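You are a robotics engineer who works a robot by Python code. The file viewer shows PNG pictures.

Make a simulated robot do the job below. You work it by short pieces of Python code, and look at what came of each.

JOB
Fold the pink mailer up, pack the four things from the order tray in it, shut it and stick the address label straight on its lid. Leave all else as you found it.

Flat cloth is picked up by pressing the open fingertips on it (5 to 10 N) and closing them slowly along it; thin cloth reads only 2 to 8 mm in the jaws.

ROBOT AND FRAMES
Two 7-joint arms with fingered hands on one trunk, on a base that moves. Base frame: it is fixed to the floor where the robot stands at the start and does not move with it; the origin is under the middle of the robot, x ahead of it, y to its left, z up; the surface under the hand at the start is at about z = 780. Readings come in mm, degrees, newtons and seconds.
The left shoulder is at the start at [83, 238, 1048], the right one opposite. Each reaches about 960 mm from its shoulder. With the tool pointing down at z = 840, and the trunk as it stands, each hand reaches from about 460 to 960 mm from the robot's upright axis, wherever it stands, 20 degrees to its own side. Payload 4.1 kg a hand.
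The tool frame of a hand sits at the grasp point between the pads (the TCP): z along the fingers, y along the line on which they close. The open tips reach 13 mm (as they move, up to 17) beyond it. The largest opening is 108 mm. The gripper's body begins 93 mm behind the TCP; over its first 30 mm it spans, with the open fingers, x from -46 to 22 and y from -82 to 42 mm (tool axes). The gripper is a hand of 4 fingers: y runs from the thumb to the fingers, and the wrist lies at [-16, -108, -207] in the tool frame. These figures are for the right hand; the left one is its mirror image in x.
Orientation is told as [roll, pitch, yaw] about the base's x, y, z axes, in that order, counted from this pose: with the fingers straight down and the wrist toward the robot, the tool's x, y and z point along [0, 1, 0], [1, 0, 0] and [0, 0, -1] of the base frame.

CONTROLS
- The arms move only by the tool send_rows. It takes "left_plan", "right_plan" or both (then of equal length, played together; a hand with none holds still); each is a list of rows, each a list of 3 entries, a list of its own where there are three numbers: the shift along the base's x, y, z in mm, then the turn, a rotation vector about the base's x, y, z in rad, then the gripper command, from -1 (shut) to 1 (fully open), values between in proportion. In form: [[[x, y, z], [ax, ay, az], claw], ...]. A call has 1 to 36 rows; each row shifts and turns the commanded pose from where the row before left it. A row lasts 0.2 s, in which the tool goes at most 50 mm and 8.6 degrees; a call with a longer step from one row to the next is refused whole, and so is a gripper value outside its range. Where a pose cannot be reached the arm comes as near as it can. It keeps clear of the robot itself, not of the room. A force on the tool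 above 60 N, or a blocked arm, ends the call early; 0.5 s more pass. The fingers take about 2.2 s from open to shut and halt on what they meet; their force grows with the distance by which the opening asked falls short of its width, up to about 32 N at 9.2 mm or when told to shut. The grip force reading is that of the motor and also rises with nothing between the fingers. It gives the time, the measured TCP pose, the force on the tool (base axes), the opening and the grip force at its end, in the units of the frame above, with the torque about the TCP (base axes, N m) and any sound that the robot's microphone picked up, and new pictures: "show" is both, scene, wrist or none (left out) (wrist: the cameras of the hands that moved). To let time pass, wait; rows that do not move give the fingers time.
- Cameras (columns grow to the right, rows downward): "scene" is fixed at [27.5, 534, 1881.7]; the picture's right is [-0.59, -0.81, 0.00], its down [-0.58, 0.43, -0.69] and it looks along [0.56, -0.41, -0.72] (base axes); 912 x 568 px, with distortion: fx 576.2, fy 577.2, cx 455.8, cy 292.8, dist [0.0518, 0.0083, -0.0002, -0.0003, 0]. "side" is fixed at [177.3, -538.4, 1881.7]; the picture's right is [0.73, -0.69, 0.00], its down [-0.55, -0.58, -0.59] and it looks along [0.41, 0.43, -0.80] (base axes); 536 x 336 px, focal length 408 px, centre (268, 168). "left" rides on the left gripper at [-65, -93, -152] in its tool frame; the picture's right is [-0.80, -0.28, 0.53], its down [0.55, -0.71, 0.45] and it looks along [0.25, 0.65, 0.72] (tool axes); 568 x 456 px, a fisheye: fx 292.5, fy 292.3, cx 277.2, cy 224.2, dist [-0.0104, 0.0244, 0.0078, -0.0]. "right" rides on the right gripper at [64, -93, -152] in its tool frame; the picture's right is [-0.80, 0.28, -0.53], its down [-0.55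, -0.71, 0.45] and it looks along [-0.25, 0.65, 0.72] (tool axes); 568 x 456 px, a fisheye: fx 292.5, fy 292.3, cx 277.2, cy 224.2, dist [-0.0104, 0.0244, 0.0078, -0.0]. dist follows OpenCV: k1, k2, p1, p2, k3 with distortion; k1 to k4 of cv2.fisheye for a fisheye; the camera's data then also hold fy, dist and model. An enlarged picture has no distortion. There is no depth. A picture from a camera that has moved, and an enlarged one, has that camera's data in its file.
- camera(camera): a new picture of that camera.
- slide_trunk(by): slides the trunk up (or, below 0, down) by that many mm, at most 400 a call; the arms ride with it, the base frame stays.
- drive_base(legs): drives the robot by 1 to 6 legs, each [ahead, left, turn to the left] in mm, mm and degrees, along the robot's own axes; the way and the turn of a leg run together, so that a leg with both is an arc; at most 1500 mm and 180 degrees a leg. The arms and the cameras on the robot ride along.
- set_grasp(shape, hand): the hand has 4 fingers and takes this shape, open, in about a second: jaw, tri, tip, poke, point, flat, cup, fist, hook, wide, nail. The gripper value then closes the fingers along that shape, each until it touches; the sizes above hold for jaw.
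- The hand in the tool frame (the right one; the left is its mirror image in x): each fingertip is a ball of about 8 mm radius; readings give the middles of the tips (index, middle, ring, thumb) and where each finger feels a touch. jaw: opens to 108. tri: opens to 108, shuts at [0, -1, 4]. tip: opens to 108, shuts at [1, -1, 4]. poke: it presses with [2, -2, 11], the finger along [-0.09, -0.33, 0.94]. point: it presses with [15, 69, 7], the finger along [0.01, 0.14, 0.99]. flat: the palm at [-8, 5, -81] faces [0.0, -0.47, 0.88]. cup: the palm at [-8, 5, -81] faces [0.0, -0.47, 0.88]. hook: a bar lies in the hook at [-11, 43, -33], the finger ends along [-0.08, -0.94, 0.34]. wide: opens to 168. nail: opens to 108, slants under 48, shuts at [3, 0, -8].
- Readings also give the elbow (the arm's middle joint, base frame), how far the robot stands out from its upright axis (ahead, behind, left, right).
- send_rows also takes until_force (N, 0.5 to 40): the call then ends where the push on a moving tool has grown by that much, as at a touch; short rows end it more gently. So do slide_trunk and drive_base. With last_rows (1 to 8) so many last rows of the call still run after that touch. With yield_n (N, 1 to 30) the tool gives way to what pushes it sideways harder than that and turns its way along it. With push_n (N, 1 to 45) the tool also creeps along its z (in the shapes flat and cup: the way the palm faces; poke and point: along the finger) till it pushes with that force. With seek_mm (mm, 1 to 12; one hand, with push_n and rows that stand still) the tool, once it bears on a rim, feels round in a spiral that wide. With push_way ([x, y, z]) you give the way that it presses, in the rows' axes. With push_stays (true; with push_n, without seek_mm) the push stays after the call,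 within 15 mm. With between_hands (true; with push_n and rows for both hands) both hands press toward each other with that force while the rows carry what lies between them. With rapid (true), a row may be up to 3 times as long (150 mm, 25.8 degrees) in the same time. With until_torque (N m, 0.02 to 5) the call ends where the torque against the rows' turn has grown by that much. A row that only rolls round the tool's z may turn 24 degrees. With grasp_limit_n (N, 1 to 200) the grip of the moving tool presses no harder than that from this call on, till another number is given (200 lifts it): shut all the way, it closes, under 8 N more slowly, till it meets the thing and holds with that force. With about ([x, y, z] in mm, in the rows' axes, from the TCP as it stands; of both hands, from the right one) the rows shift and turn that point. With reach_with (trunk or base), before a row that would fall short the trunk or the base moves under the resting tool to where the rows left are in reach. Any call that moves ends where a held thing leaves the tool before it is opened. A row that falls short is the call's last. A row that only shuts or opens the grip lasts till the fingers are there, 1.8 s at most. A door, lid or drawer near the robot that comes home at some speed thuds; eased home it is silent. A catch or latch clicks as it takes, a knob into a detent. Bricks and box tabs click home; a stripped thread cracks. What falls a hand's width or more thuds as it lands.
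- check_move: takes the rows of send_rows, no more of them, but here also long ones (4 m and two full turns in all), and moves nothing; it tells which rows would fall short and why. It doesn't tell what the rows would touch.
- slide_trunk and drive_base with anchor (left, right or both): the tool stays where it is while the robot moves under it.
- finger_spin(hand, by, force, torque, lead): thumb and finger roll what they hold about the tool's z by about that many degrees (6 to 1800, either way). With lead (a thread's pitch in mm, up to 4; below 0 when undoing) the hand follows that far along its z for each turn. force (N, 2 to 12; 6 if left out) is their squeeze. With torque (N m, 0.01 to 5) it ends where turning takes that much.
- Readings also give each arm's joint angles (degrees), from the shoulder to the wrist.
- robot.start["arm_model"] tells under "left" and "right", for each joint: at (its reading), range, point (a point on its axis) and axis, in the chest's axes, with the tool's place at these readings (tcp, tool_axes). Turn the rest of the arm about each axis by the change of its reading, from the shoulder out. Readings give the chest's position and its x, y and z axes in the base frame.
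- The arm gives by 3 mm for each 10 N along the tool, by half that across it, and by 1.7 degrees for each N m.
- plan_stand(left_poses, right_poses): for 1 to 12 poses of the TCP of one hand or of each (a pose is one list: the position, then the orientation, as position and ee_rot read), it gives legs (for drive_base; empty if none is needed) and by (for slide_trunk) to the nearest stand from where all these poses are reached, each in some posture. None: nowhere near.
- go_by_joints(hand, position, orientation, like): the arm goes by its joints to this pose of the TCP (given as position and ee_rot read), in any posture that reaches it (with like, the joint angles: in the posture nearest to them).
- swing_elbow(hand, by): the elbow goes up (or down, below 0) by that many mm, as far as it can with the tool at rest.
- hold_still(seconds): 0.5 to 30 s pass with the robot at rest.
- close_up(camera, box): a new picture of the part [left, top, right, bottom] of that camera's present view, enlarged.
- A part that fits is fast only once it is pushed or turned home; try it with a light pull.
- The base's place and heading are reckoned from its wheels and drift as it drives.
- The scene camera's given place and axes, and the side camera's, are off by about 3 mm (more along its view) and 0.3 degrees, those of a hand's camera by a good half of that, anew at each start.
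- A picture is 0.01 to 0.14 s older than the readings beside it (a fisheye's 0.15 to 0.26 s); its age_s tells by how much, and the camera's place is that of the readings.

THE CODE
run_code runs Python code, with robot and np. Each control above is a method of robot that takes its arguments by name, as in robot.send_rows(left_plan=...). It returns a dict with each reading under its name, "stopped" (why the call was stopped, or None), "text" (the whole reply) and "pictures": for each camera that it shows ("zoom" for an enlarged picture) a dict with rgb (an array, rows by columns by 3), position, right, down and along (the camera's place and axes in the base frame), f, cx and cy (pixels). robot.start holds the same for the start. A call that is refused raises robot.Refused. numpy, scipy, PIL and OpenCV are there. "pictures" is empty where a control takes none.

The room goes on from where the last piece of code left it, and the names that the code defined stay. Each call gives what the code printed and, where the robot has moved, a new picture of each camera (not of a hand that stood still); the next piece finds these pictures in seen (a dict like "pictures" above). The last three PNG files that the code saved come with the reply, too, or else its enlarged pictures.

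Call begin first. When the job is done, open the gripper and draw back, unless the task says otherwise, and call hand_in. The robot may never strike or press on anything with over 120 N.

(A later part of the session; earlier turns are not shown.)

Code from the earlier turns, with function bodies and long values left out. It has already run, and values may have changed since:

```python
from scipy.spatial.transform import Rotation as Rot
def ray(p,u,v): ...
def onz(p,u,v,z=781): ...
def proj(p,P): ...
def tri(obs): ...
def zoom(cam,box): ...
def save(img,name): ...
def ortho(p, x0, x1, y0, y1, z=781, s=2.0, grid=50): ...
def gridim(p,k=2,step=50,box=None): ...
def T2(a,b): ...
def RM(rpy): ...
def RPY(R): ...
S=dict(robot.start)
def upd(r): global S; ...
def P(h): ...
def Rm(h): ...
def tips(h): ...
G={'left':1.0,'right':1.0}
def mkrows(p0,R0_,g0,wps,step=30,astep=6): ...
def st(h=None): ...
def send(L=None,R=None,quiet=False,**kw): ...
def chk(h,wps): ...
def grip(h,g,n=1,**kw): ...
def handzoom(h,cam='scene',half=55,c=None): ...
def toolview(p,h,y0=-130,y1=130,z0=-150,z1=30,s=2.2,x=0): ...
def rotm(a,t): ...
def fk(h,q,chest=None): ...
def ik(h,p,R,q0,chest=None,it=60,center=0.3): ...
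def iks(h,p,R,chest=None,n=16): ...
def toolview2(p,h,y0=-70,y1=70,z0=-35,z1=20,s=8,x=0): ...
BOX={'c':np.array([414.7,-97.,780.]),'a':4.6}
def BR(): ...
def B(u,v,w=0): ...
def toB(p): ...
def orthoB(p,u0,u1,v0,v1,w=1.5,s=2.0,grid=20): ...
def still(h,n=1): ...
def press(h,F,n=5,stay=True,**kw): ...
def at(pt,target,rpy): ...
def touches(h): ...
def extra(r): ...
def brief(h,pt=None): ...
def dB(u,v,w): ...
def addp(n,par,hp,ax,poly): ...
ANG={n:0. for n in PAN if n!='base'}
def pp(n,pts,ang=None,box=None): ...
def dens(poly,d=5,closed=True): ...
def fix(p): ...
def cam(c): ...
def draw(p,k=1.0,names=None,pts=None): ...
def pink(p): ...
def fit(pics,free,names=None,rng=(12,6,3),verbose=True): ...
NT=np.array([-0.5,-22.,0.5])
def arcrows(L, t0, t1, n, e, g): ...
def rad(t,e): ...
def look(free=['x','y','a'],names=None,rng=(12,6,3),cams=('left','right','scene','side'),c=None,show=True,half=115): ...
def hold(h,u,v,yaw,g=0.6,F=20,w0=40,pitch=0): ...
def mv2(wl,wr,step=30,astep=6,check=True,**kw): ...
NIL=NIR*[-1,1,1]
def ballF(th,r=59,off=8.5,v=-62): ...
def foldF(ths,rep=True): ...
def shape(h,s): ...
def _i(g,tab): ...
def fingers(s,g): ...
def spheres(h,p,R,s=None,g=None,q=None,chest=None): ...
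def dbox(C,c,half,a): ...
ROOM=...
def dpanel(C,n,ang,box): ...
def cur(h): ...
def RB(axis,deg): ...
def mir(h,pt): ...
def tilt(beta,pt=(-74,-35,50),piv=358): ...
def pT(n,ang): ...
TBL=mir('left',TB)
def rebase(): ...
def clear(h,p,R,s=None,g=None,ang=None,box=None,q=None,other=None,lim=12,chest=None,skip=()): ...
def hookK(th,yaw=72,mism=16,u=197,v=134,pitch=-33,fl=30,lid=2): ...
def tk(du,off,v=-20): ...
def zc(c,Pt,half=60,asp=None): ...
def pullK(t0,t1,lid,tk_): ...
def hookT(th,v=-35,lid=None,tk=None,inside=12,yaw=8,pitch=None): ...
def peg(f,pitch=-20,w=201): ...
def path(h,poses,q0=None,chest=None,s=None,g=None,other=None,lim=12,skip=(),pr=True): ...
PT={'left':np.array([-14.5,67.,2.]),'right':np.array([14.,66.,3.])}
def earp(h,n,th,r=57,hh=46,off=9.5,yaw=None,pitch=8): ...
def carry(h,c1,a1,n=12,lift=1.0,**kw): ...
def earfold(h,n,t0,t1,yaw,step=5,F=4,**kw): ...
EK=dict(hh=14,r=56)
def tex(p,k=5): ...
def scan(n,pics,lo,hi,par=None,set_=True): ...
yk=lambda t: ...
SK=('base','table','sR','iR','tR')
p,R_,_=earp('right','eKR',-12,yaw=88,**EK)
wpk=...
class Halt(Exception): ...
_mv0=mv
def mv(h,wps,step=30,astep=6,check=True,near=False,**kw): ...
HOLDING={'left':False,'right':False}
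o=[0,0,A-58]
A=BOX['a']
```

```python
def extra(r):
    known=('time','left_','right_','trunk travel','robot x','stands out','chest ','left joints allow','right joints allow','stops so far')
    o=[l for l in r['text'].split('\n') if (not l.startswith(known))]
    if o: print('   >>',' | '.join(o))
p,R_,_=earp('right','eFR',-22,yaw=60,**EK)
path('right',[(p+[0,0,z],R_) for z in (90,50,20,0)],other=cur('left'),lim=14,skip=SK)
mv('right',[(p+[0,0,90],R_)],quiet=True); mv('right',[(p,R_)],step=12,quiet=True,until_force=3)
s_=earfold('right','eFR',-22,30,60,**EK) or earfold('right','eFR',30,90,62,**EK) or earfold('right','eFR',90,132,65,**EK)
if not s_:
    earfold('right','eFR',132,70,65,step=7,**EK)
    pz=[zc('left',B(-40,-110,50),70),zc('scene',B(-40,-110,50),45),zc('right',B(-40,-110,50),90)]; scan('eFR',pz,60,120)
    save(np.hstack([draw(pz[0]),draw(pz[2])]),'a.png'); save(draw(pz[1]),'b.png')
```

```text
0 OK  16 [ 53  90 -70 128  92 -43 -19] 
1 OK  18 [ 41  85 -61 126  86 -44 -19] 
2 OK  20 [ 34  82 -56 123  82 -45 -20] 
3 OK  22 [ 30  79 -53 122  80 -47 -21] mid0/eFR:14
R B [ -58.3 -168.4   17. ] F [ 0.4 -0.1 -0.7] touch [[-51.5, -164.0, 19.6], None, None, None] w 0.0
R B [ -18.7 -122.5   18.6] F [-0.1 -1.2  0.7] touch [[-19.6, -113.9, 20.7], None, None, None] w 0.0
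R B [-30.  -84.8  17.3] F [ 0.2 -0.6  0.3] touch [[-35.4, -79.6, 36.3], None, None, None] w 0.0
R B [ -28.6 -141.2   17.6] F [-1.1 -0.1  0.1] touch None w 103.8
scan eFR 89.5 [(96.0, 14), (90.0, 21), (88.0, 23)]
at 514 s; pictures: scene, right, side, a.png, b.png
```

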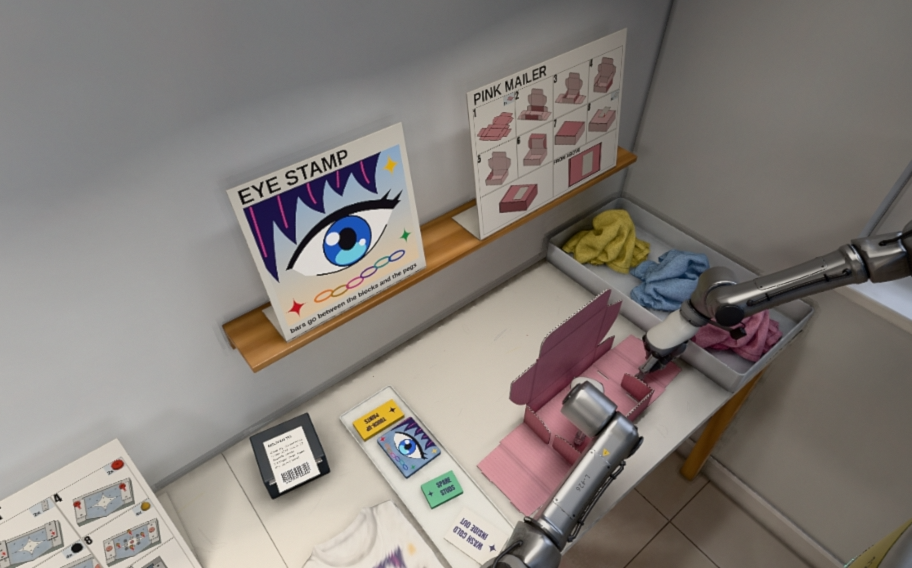

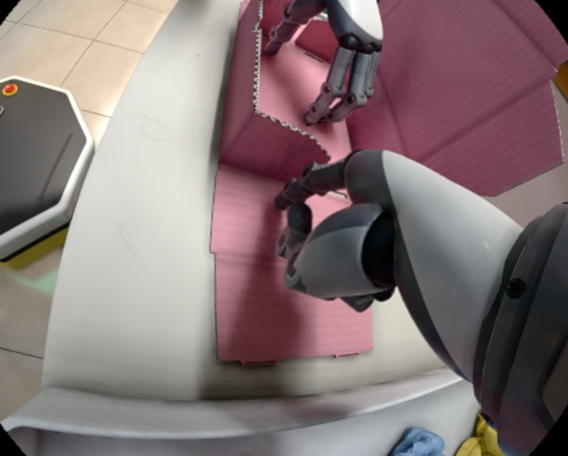

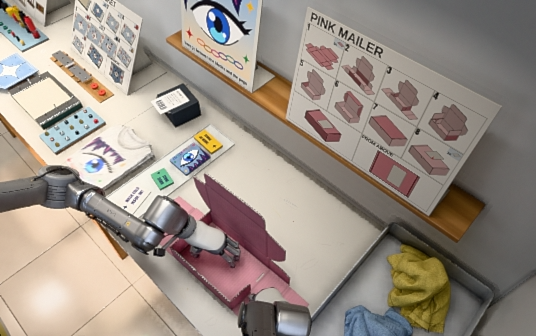

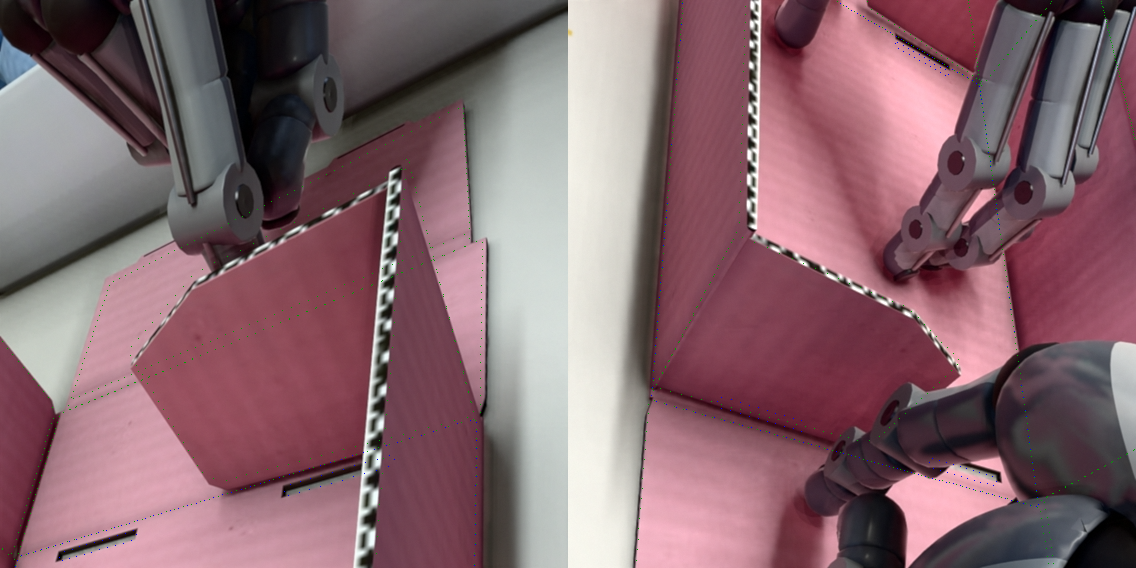

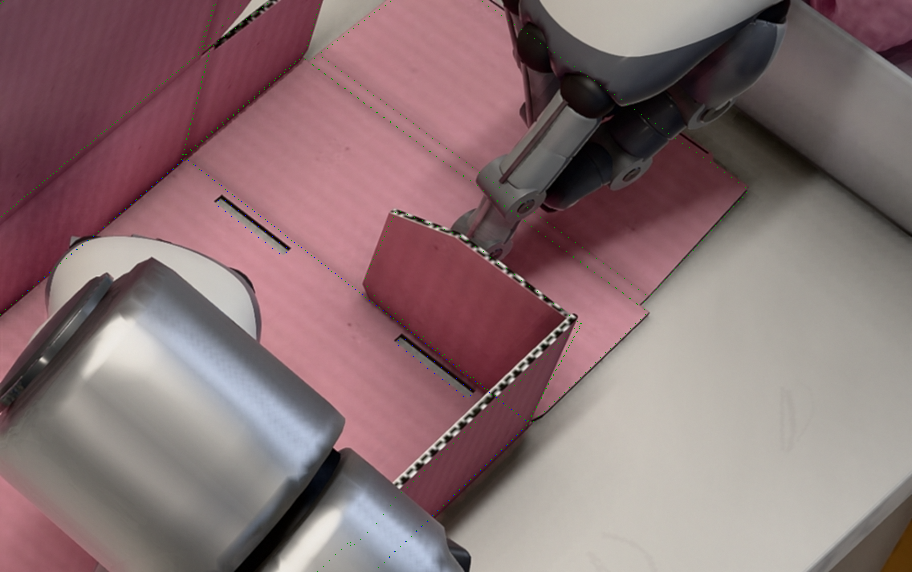

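```python
yk=lambda t: float(np.interp(t,[0,60],[88,66]))
p,R_,_=earp('right','eKR',-12,yaw=88,**EK)
wpk=[(at(PT['right'],B(-10,-170,45),R_),R_),(at(PT['right'],B(45,-205,52),R_),R_),(at(PT['right'],B(100,-205,52),R_),R_),(at(PT['right'],B(100,-175,40),R_),R_),(p,R_)]
path('right',wpk,other=cur('left'),lim=20,skip=SK)
mv('right',wpk[:4],step=15,quiet=True); mv('right',wpk[4:],step=8,quiet=True,until_force=3)
s_=earfold('right','eKR',-12,45,yk,**EK) or earfold('right','eKR',45,90,yk,**EK) or earfold('right','eKR',90,132,yk,**EK)
if not s_:
    earfold('right','eKR',132,68,yk,step=7,**EK)
    pz=[zc('left',B(30,-110,50),70),zc('scene',B(30,-110,50),50)]; scan('eKR',pz,60,120)
    save(draw(pz[0]),'a.png'); save(draw(pz[1]),'b.png')
```

```text
0 OK  45 [ 52  63 -57  90 105 -70 -64] 
1 OK  36 [ 56  55 -52  71 104 -79 -74] thumb1/bin:14
2 OK  30 [ 63  44 -51  47 101 -84 -84] thumb1/bin:16
3 OK  33 [ 62  43 -52  52 100 -82 -80] indexT/eKR:15
4 OK  34 [ 60  42 -51  52  98 -80 -80] indexT/eKR:13 thumbT/eKR:16
R B [  44.4 -161.2   14. ] F [ 1.6 -1.6  0.6] touch [[37.9, -156.0, 32.2], None, None, None] w 0.0
R B [  20.3 -123.5   17.7] F [ 0.4 -1.2 -0.6] touch [[18.3, -115.4, 19.7], None, None, None] w 0.0
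R B [ 27.  -85.4  16.3] F [-1.1 -1.1  0.1] touch [[32.2, -80.5, 18.0], None, None, None] w 0.0
R B [  28.2 -143.7   16.6] F [ 0.2 -0.  -0.2] touch None w 103.6
scan eKR 87.5 [(88.0, 36), (87.0, 26)]
at 532 s; pictures: scene, right, side, a.png, b.png
```

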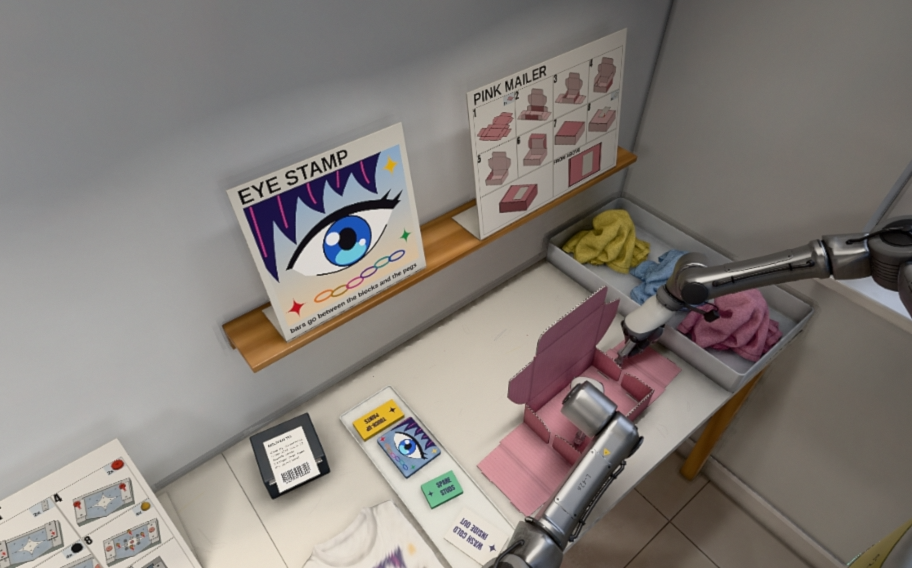

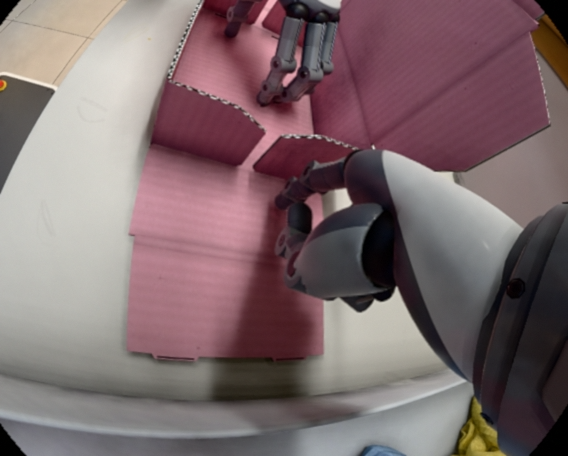

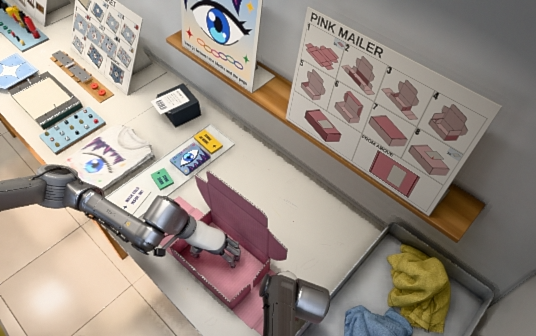

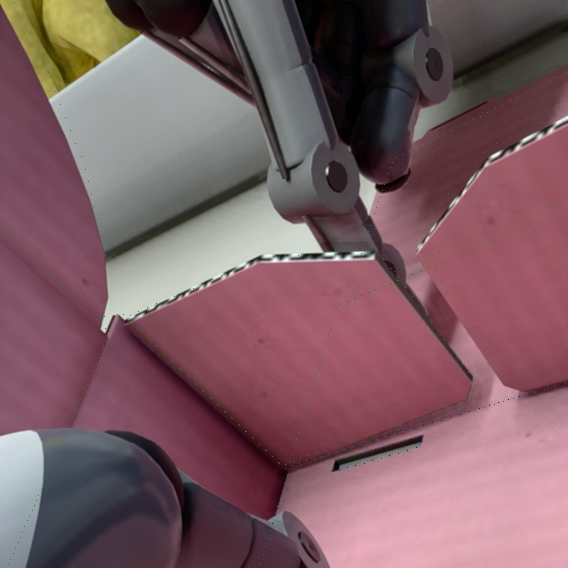

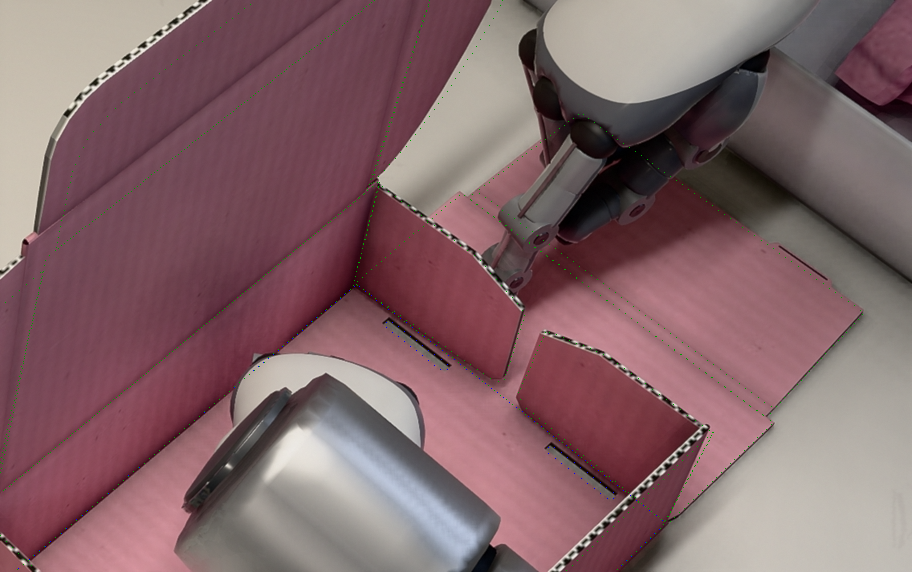

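```python
mv('right',[(P('right')+dB(0,-20,5),None),(P('right')+dB(-20,-30,130),None)],step=15,quiet=True)
shape('right','jaw')
mv('left',[(P('left')+[0,0,115],None)],step=15,quiet=True)
mv('left',[(B(-35,300,110),[0,-28,A-85])],quiet=True); assert toB(P('left'))[1]>250
shape('left','nail'); grip('left',-0.3,n=3,quiet=True)
pics=look(['x','y','a','K','lid','F','fL','fR'],rng=(8,5,3),c=B(0,0,60),half=110,show=False); A=BOX['a']
def tilt(beta,pt,yaw,piv=76.3):
    R=RB([0,1,0],beta); return B(piv,0,0)+R@(B(*pt)-B(piv,0,0)), RB([0,1,0],beta*0.8)@RM([0,0,BOX['a']+yaw])
PR=(-77.5,-32,52)
mv('right',[(B(PR[0],PR[1],140),[0,0,A+3],-0.2)],quiet=True); grip('right',-0.2,n=2,quiet=True)
path('right',[tilt(b,PR,3) for b in (0,18)],g=-0.2,lim=20)
mv('right',[tilt(0,PR,3)],step=15,quiet=True)
grip('right',-1,n=3,grasp_limit_n=16,quiet=True); brief('right'); HOLDING['right']=True
mv('right',[tilt(b,PR,3)+(None,2) for b in (3,6,9,12,15,18)]+[(None,None,None,2)],quiet=True); brief('right')
ANG.update(bp=18,bz=76.3*np.sin(np.radians(18)),bu=76.3*(1-np.cos(np.radians(18))))
pics=look(['bp','br','bz','bu','bv','by','K'],rng=(12,8,4,3),c=B(0,30,60))
for u in (-60,-35,-10): print(u,toB(pp('iL',[[u,260.5,-0.8]])))
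```

```text
fit {'x': 410.7, 'y': -104.8, 'a': 5.6, 'K': 88.0, 'lid': 1.4, 'F': 88.5, 'fL': -6.8, 'fR': -0.4} n 844 med 0.73
0 OK  11 [ 46  55 -77 132  17 -78  85] indexT/F:20
1 OK  15 [ 64  57 -80 128  49 -74  82] 
R B [-76.8 -32.9  52.6] F [-0.5  0.9  0.3] touch [[-78.1, -26.0, 49.1], [-79.2, -40.6, 48.7], [-79.5, -60.5, 51.7], [-81.8, -33.0, 49.3]] w 0.0
R B [-55.  -33.2  99.1] F [-0.2 -0.1  0. ] touch [[-57.2, -22.3, 95.9], [-58.6, -41.7, 96.7], [-58.6, -60.3, 99.9], [-60.1, -33.7, 97.3]] w 0.0
fit {'bp': 17.2, 'br': -0.0, 'bz': 26.8, 'bu': 2.2, 'bv': 1.0, 'by': -2.5, 'K': 87.5} n 492 med 0.74
-60 [[-44.  263.8  44.8]]
-35 [[-20.1 262.7  37.4]]
-10 [[  3.7 261.7  30.1]]
at 554 s; pictures: scene, right, left, side, a.png, b.png, c.png
```

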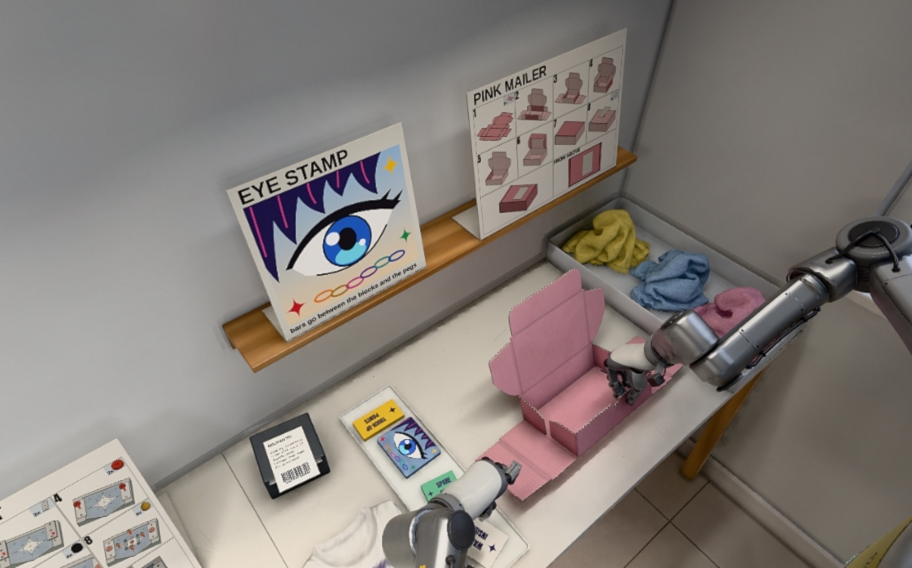

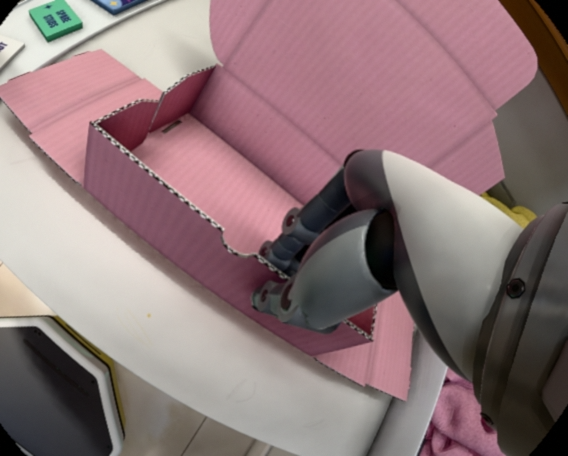

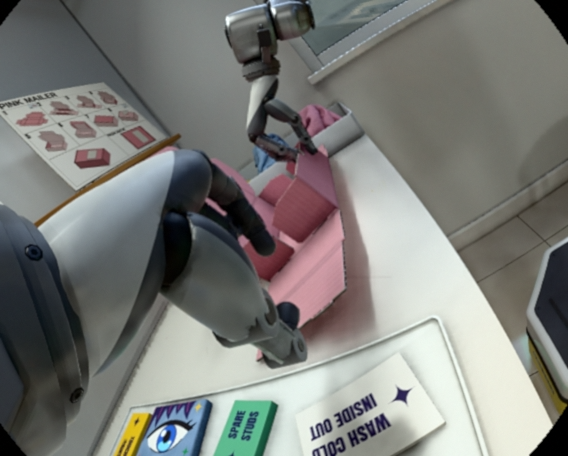

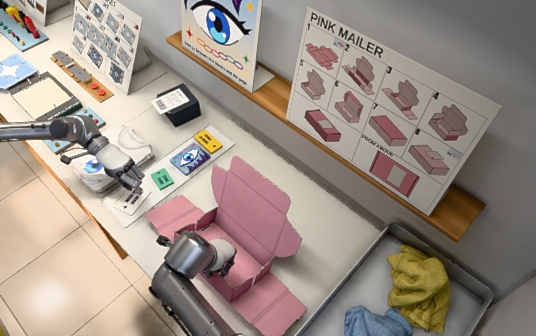

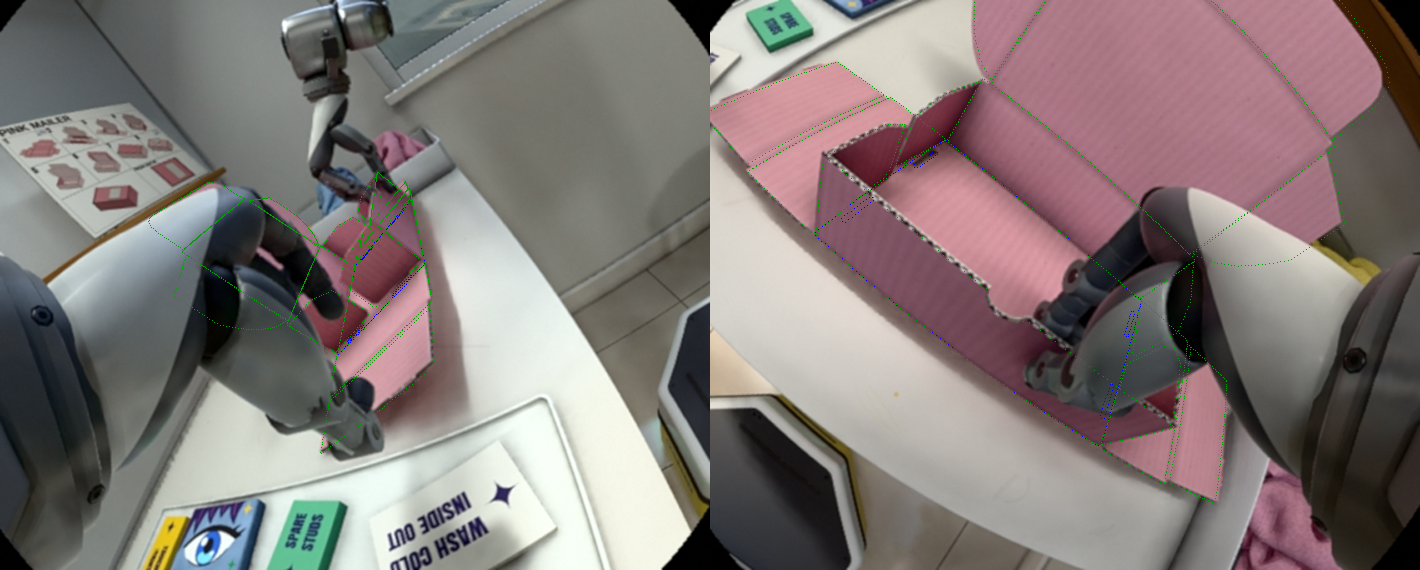

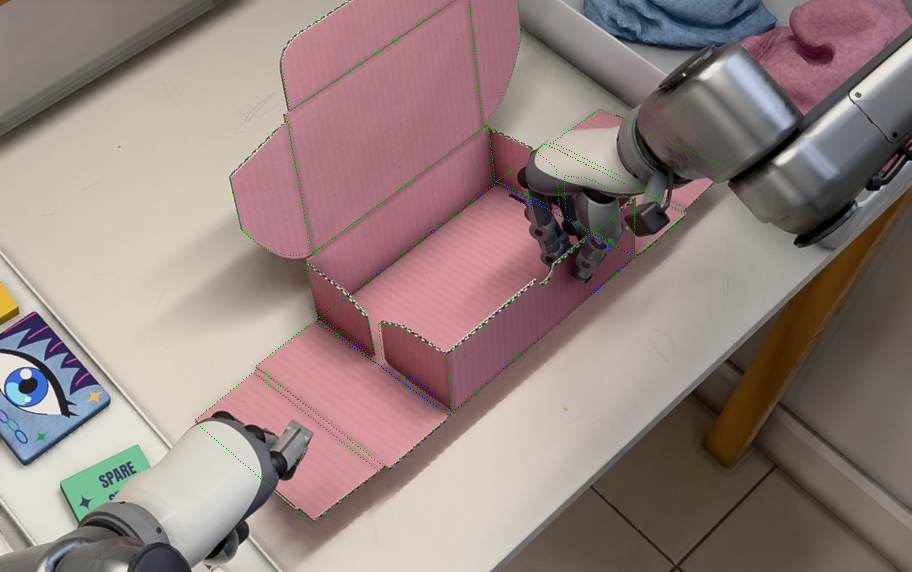

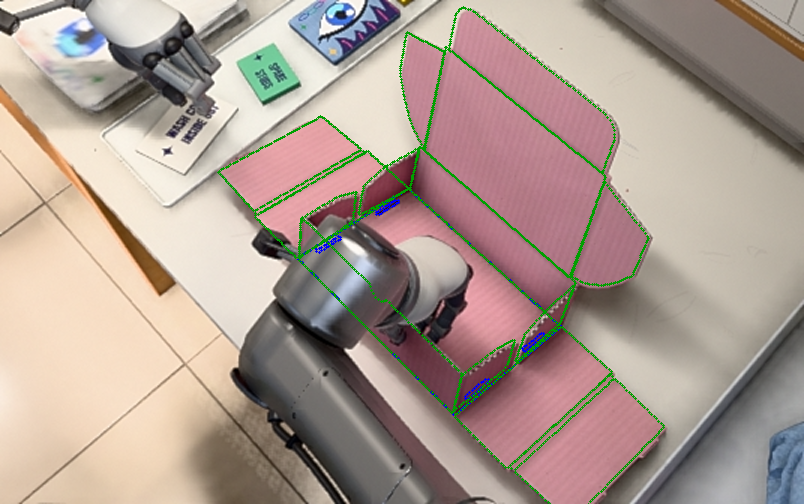

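```python
print(BOX, ANG)
print(brief('left'), brief('right'))
p=cam('scene'); save(p['rgb'],'a.png')
p=cam('left'); save(p['rgb'],'b.png')
p=cam('side'); save(p['rgb'],'c.png')
```

```text
{'c': array([ 410.7, -104.8,  780. ]), 'a': np.float64(5.57004095603577)} {'F': np.float64(88.52654487591292), 'K': np.float64(87.472442777171), 'lid': np.float64(1.4039779627489941), 'tuck': 0, 'eFL': 88.5, 'eKL': 87.5, 'sL': 0, 'tL': 0.0, 'iL': 0.0, 'fL': np.float64(-6.817555957895915), 'eFR': 89.5, 'eKR': 87.5, 'sR': 0, 'tR': 0.0, 'iR': 0.0, 'fR': np.float64(-0.38236384353742264), 'bp': np.float64(17.167306653565625), 'br': np.float64(-0.02520961103697191), 'bz': np.float64(26.792650658073256), 'bu': np.float64(2.2121400586669164), 'bv': np.float64(1.0291172161139863), 'by': np.float64(-2.4958178079989337)}
L B [-35.2 303.4 111.2] F [-0.1  0.1  0.8] touch None w 37.7
R B [-55.  -33.2  99.1] F [-0.2 -0.1  0. ] touch [[-57.2, -22.3, 95.9], [-58.6, -41.7, 96.7], [-58.6, -60.3, 99.9], [-60.1, -33.7, 97.3]] w 0.0
None None
at 554 s; pictures: a.png, b.png, c.png
```

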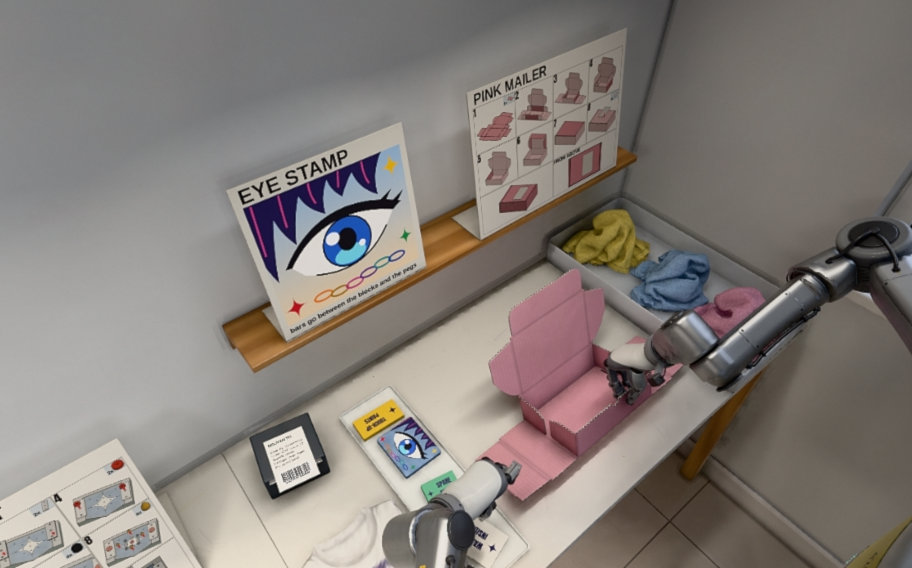

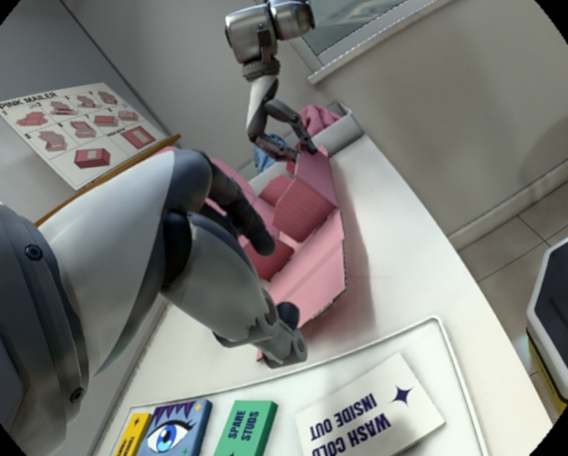

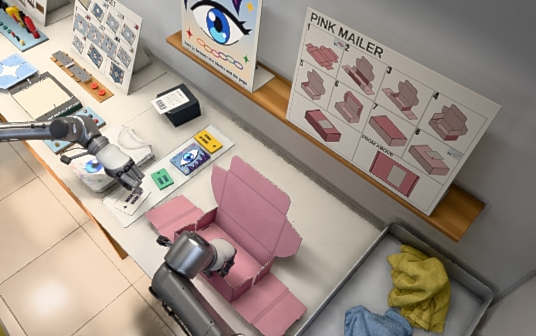

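```python
A=BOX['a']
o=[0,-28,A-88]
print(TBL, NT, NIL, toB(P('left')+Rm('left')@TBL))
ps=[(at(TBL,B(-30,290,60),o),o),(at(TBL,B(-30,281,26),o),o),(at(TBL,B(-30,265,24),o),o),(at(TBL,B(-30,249,24),o),o)]
path('left',ps,s='nail',g=-0.3,other=cur('right'),lim=15)
print(ROOM)
```

```text
[  0.5 -26.5  -8. ] [ -0.5 -22.    0.5] [-1.5 23.5  1. ] [-37.1 330.4 105.7]
0 OK  32 [ 19  46 -22 111 100 -59 -53] 
1 OK  36 [ 17  41 -22 108  97 -61 -56] indexT/iL:1 thumb2/tray:5 mid2/iL:12 thumb2/table:14 thumbT/iL:14
2 OK  35 [ 18  40 -23 108  95 -60 -54] indexT/iL:-1 thumb2/tray:3 thumbT/iL:8 mid2/iL:10 thumb2/table:12 index2/tL:13
3 OK  35 [ 19  39 -25 108  93 -59 -53] indexT/iL:-1 indexT/tL:1 indexT/sL:5 thumb1/iL:6 thumb2/tray:9 mid2/iL:11 thumb2/table:12
{'table': ([545, -6, 755], [294, 1500, 25], 3.6), 'bin': ([556, -532, 818], [295, 155, 40], 2.5), 'cloth': ([556, -545, 840], [270, 120, 75], 2.5), 'tray': ([502, 253, 784], [230, 69, 5], 2.7), 'items': ([580, 255, 790], [120, 60, 18], 2.7), 'shelf': ([780, -36, 1245], [62, 500, 165], 3.1), 'wall': ([915, 0, 1200], [100, 2000, 800], 3.1), 'printer': ([690, 455, 818], [65, 58, 38], -6), 'shirt': ([390, 445, 795], [125, 115, 17], 3)}
at 554 s; pictures: none, as the robot has not moved
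```

```python
print(fingers('nail',-0.3)['thumb'], fingers('nail',-0.15)['thumb'],fingers('nail',-0.15)['index'])
TBL2=np.array(fingers('nail',-0.15)['thumb'][-1],float)*[-1,1,1]
o=[0,-29,A-88]
ps=[(at(TBL2,B(-24,290,60),o),o),(at(TBL2,B(-24,281,26),o),o),(at(TBL2,B(-24,265,25),o),o),(at(TBL2,B(-24,249,24.5),o),o)]
path('left',ps,s='nail',g=-0.15,other=cur('right'),lim=15)
mv('left',[(ps[0][0],o,-0.15)],quiet=True); brief('left',TBL2)
mv('left',ps[1:],step=6,until_force=3,quiet=True); brief('left',TBL2)
print(tips('left') if callable(tips) else tips)
pics=look(free=None)
```

```text
[[ -2.  -42.  -50. ]
 [ -1.  -49.  -16. ]
 [ -0.5 -26.5  -8. ]] [[ -2.  -42.8 -50.8]
 [ -1.8 -52.3 -16.8]
 [ -1.8 -31.1  -8.8]] [[  5.   56.7 -39.7]
 [  2.   47.3 -14.8]
 [  1.   30.3  -8. ]]
0 OK  33 [ 19  45 -22 110 101 -60 -53] 
1 OK  37 [ 18  40 -21 107  97 -62 -56] thumb2/tray:5 indexT/iL:6 thumbT/iL:13 thumb2/table:14
2 OK  36 [ 18  39 -22 107  95 -61 -55] thumb2/tray:4 thumbT/iL:5 indexT/iL:5 indexT/tL:12 thumb2/table:13 mid2/iL:15
3 OK  36 [ 19  38 -24 107  94 -60 -54] thumb1/iL:3 indexT/tL:5 indexT/iL:5 indexT/sL:6 thumb2/tray:10 thumb2/table:12 mid2/iL:14
L B [-22.8 289.4  58.1] F [-0.6 -0.9 -0.5] touch None w 45.5
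L B [-23.4 249.7  26.9] F [0.5 0.6 0.1] touch None w 45.5
[[366.9  87.6 835.7]
 [370.6 140.1 856.7]
 [387.4 148.6 863.1]
 [363.6 142.  807.3]]
at 559 s; pictures: scene, left, side, a.png, b.png, c.png
```

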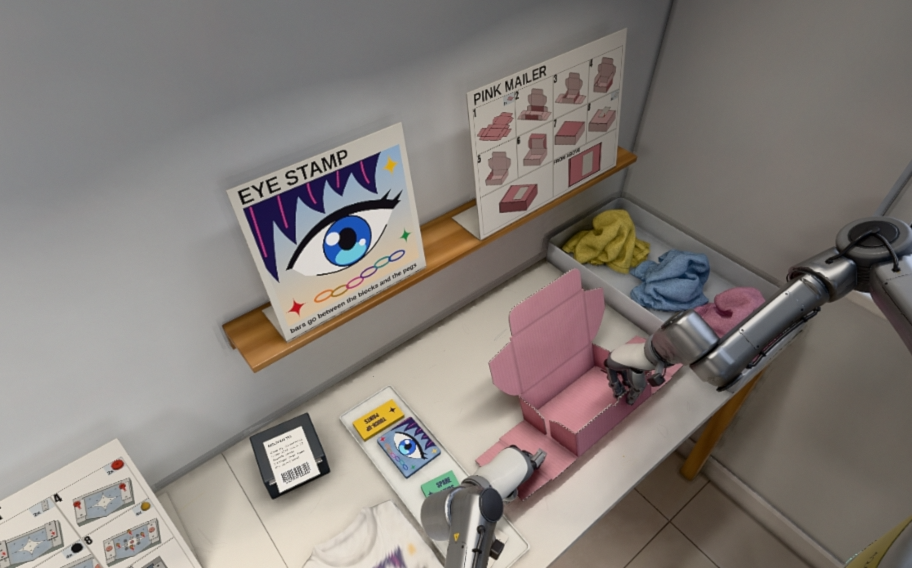

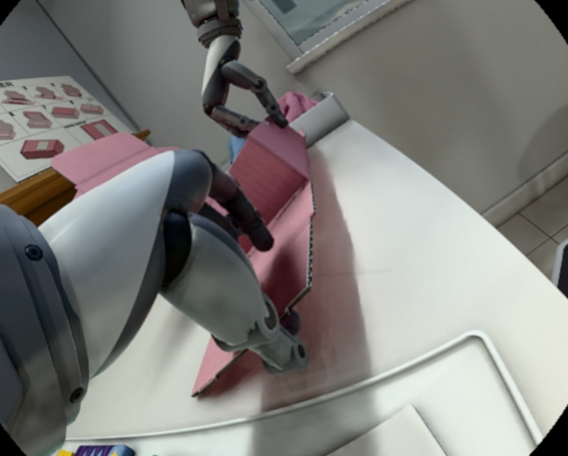

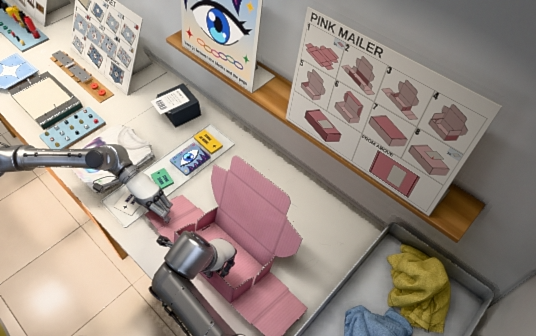

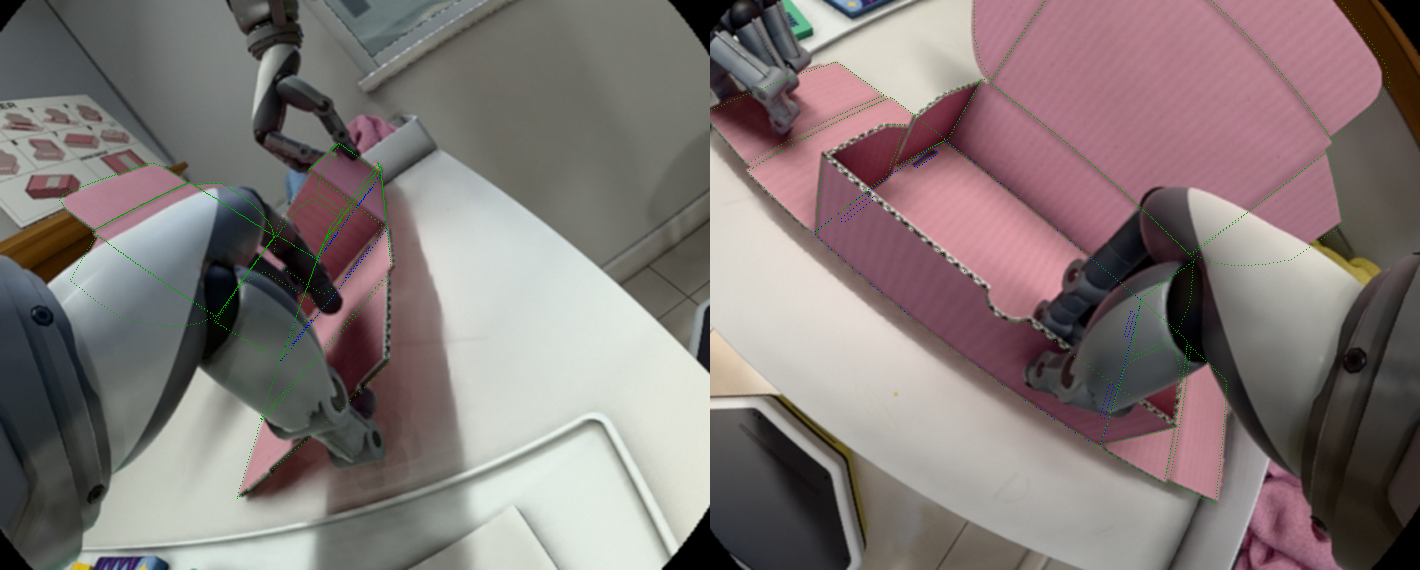

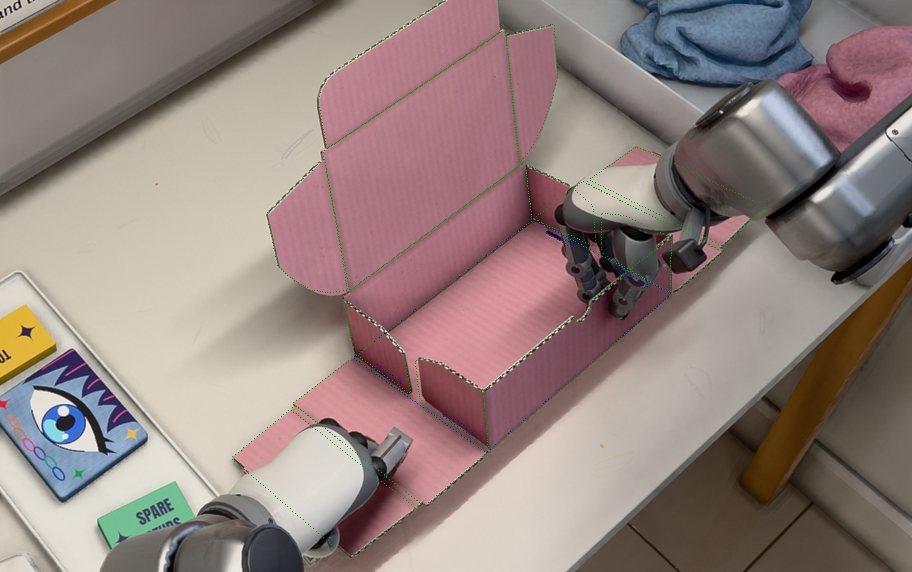

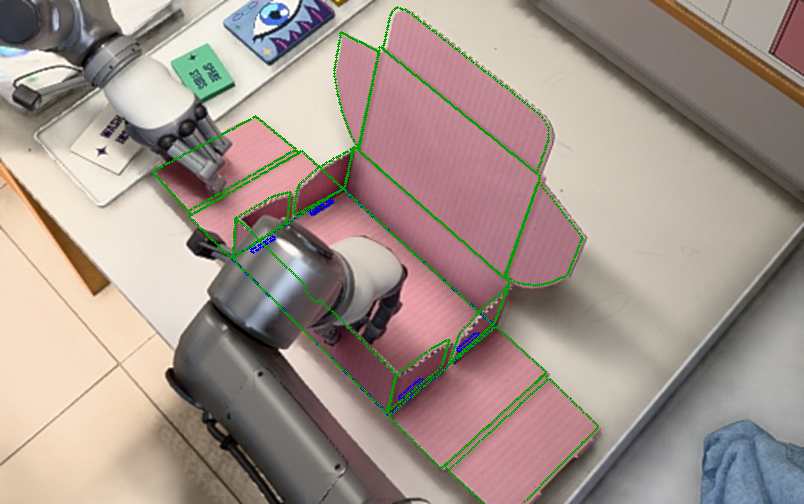

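```python
print(PR)
wp=[tilt(b,PR,3)+(None,2) for b in (15,12,9,6,3,1.0)]
r=mv('right',wp,until_force=12,quiet=True); brief('right'); brief('left',TBL2)
ANG.update(bp=1,bz=2,sL=10)
pics=look(free=['bp','br','bz','bu','bv','by','sL'],names=None,rng=(20,10,5,3))
print(ANG)
```

```text
(-77.5, -32, 52)
R B [-77.1 -31.7  54.2] F [0.4 1.  2.2] touch [[-78.6, -20.1, 49.5], [-80.0, -39.3, 50.7], [-80.7, -59.0, 55.0], [-81.4, -31.8, 50.9]] w 0.0
L B [-23.6 250.1  26.5] F [-0.4  0.9 -1.4] touch [None, None, None, [-24.2, 248.3, 33.4]] w 46.8
fit {'bp': -0.8, 'br': 0.7, 'bz': 3.0, 'bu': -1.2, 'bv': -1.5, 'by': -3.4, 'sL': 12.6} n 725 med 0.74
{'F': np.float64(88.52654487591292), 'K': np.float64(87.472442777171), 'lid': np.float64(1.4039779627489941), 'tuck': 0, 'eFL': 88.5, 'eKL': 87.5, 'sL': np.float64(12.58300775547274), 'tL': 0.0, 'iL': 0.0, 'fL': np.float64(-6.817555957895915), 'eFR': 89.5, 'eKR': 87.5, 'sR': 0, 'tR': 0.0, 'iR': 0.0, 'fR': np.float64(-0.38236384353742264), 'bp': np.float64(-0.7551099166726909), 'br': np.float64(0.6601448485821508), 'bz': np.float64(2.961294175928955), 'bu': np.float64(-1.1847737032891528), 'bv': np.float64(-1.461285390842798), 'by': np.float64(-3.384584688684123)}
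at 562 s; pictures: scene, right, side, a.png, b.png, c.png
```

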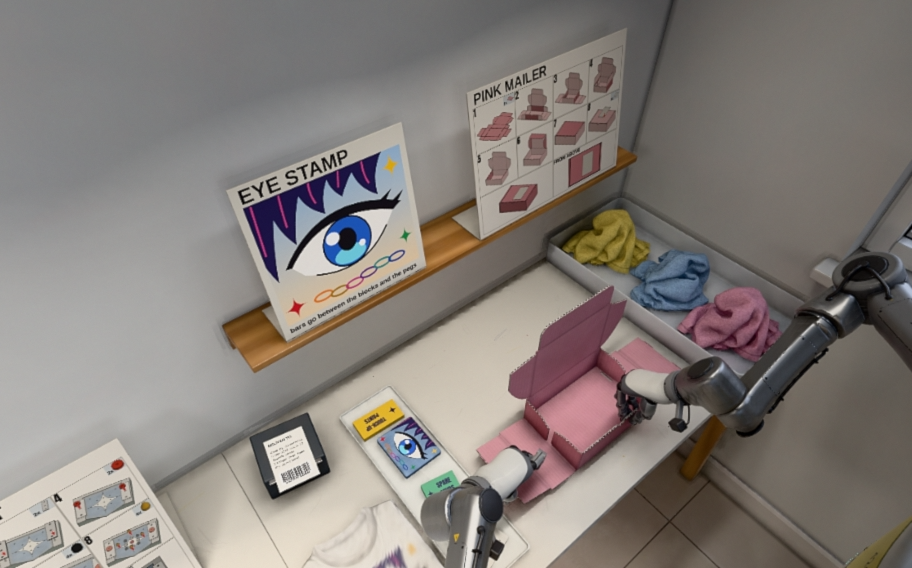

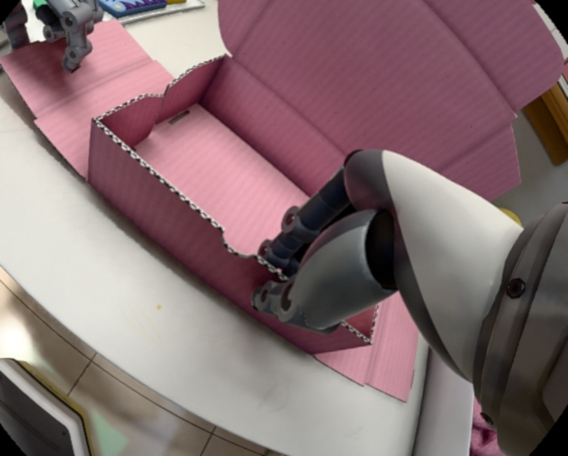

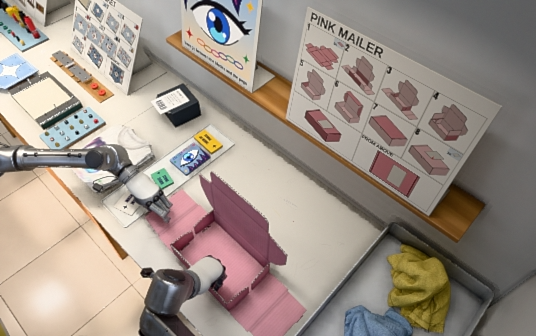

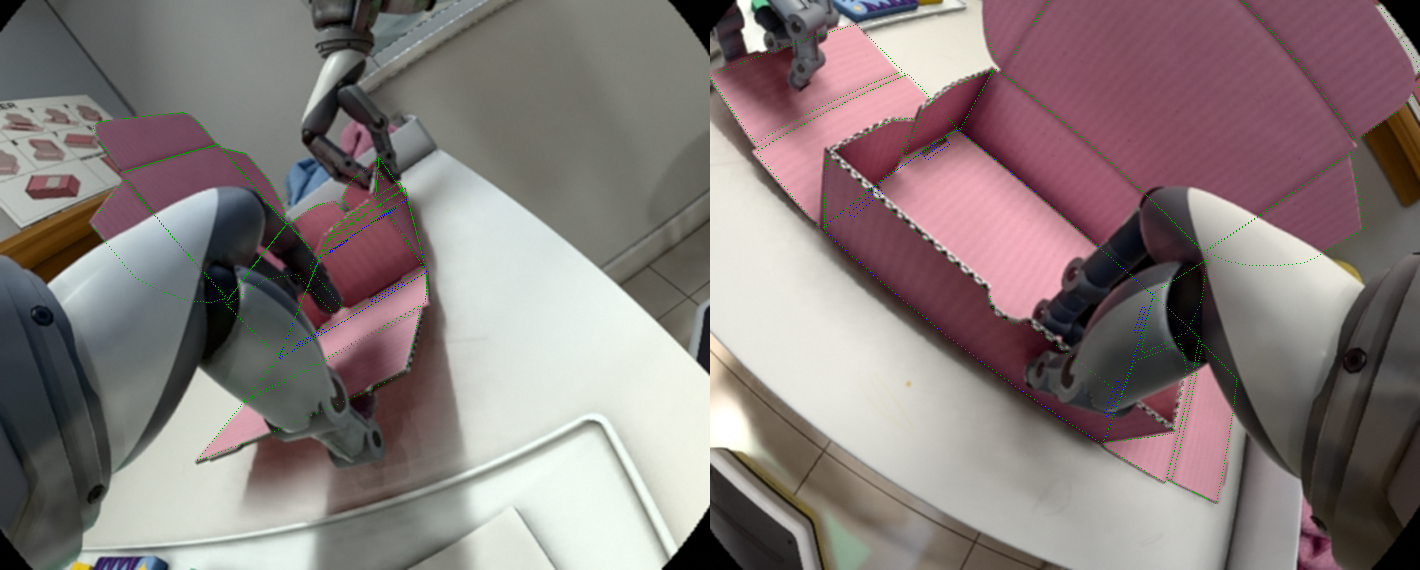

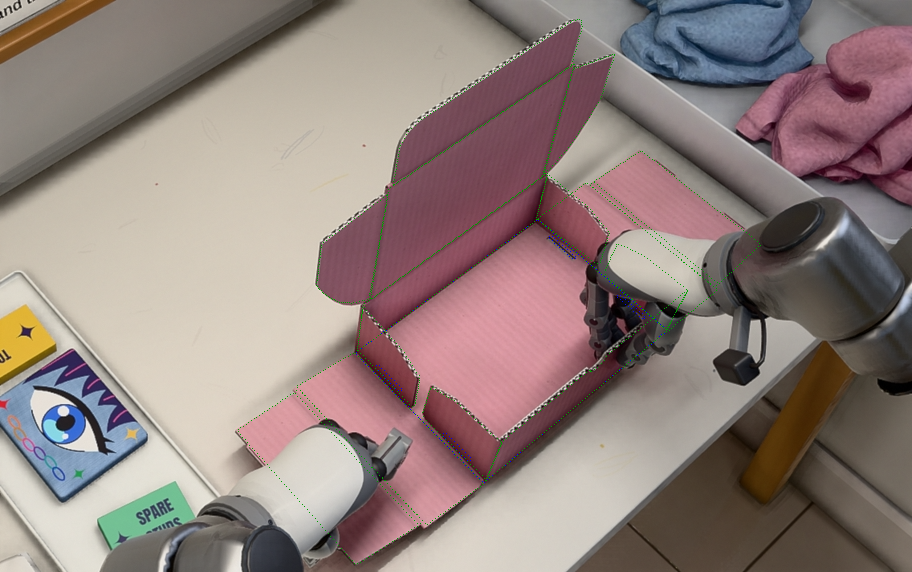

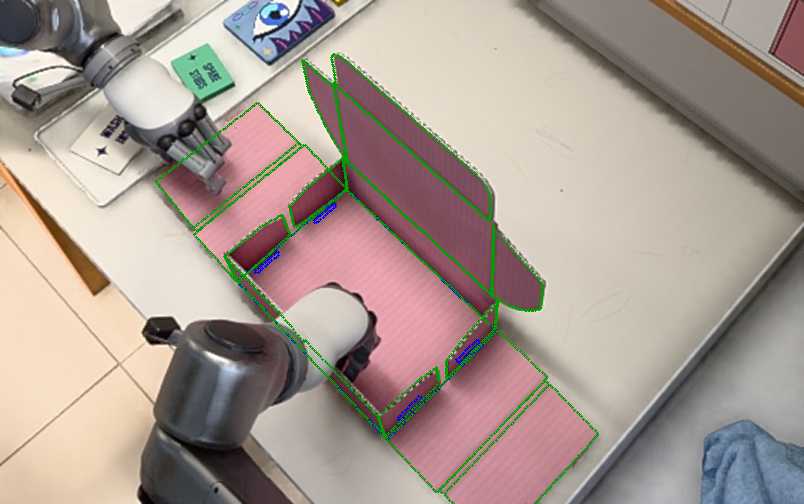

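```python
ANG.update(bp=0.,br=0.,bz=0.,sL=14.); rebase(); A=BOX['a']; print(BOX); brief('left',TBL2)
o=[0,-29,A-88]
mv('left',[(at(TBL2,B(-12,245,25),o),o)],step=3,until_force=2.5,quiet=True); brief('left',TBL2)
grip('right',-0.55,n=3,grasp_limit_n=200,quiet=True); HOLDING['right']=False
brief('right'); brief('left',TBL2)
mv('right',[(P('right')+[0,0,50],None)],step=10,quiet=True); brief('right'); brief('left',TBL2)
pics=look(free=['br','bz','bu','bv','by','sL'],names=None,rng=(12,6,3))
oh=[0,0,A+58]
path('right',[(B(-12,-52,110),oh),(B(-12,-52,60),oh),(B(-12,-52,14),oh)],s='jaw',g=0.5,other=cur('left'),lim=15)
```

```text
{'c': array([ 409.7, -106.4,  780. ]), 'a': np.float64(2.1854562673516473)}
L B [-37.2 249.8  26.5] F [-0.5  0.9 -1.4] touch [None, None, None, [-37.7, 248.0, 33.4]] w 46.8
L B [-13.2 243.   25. ] F [-0.1  0.6  0.1] touch [None, None, None, [-14.0, 240.8, 31.5]] w 46.8
R B [-74.8 -35.7  53.2] F [-0.3 -0.4  0.5] touch None w 23.8
L B [-13.2 243.3  25. ] F [ 0.5 -0.3 -0.5] touch [None, None, None, [-13.9, 241.1, 33.8]] w 46.3
R B [-72.4 -34.4 104.3] F [ 1.2 -0.3  0.5] touch None w 23.8
L B [-13.3 243.4  25. ] F [0.2 0.7 0.1] touch [None, None, None, [-14.3, 241.6, 32.2]] w 47.0
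fit {'br': 1.0, 'bz': 5.6, 'bu': -0.9, 'bv': -6.2, 'by': -2.7, 'sL': 10.6} n 465 med 1.02
0 OK  22 [ 63  66 -77 121  68 -40  14] 
1 OK  26 [ 51  61 -68 118  64 -44  10] thumb2/eFR:15
2 OK  30 [ 44  56 -64 114  60 -45   5] indexT/base:-6 midT/base:-6 thumbT/base:-3 ringT/base:-2 midT/table:1 thumb2/eFR:13
at 567 s; pictures: scene, right, left, side, a.png, b.png, c.png
```

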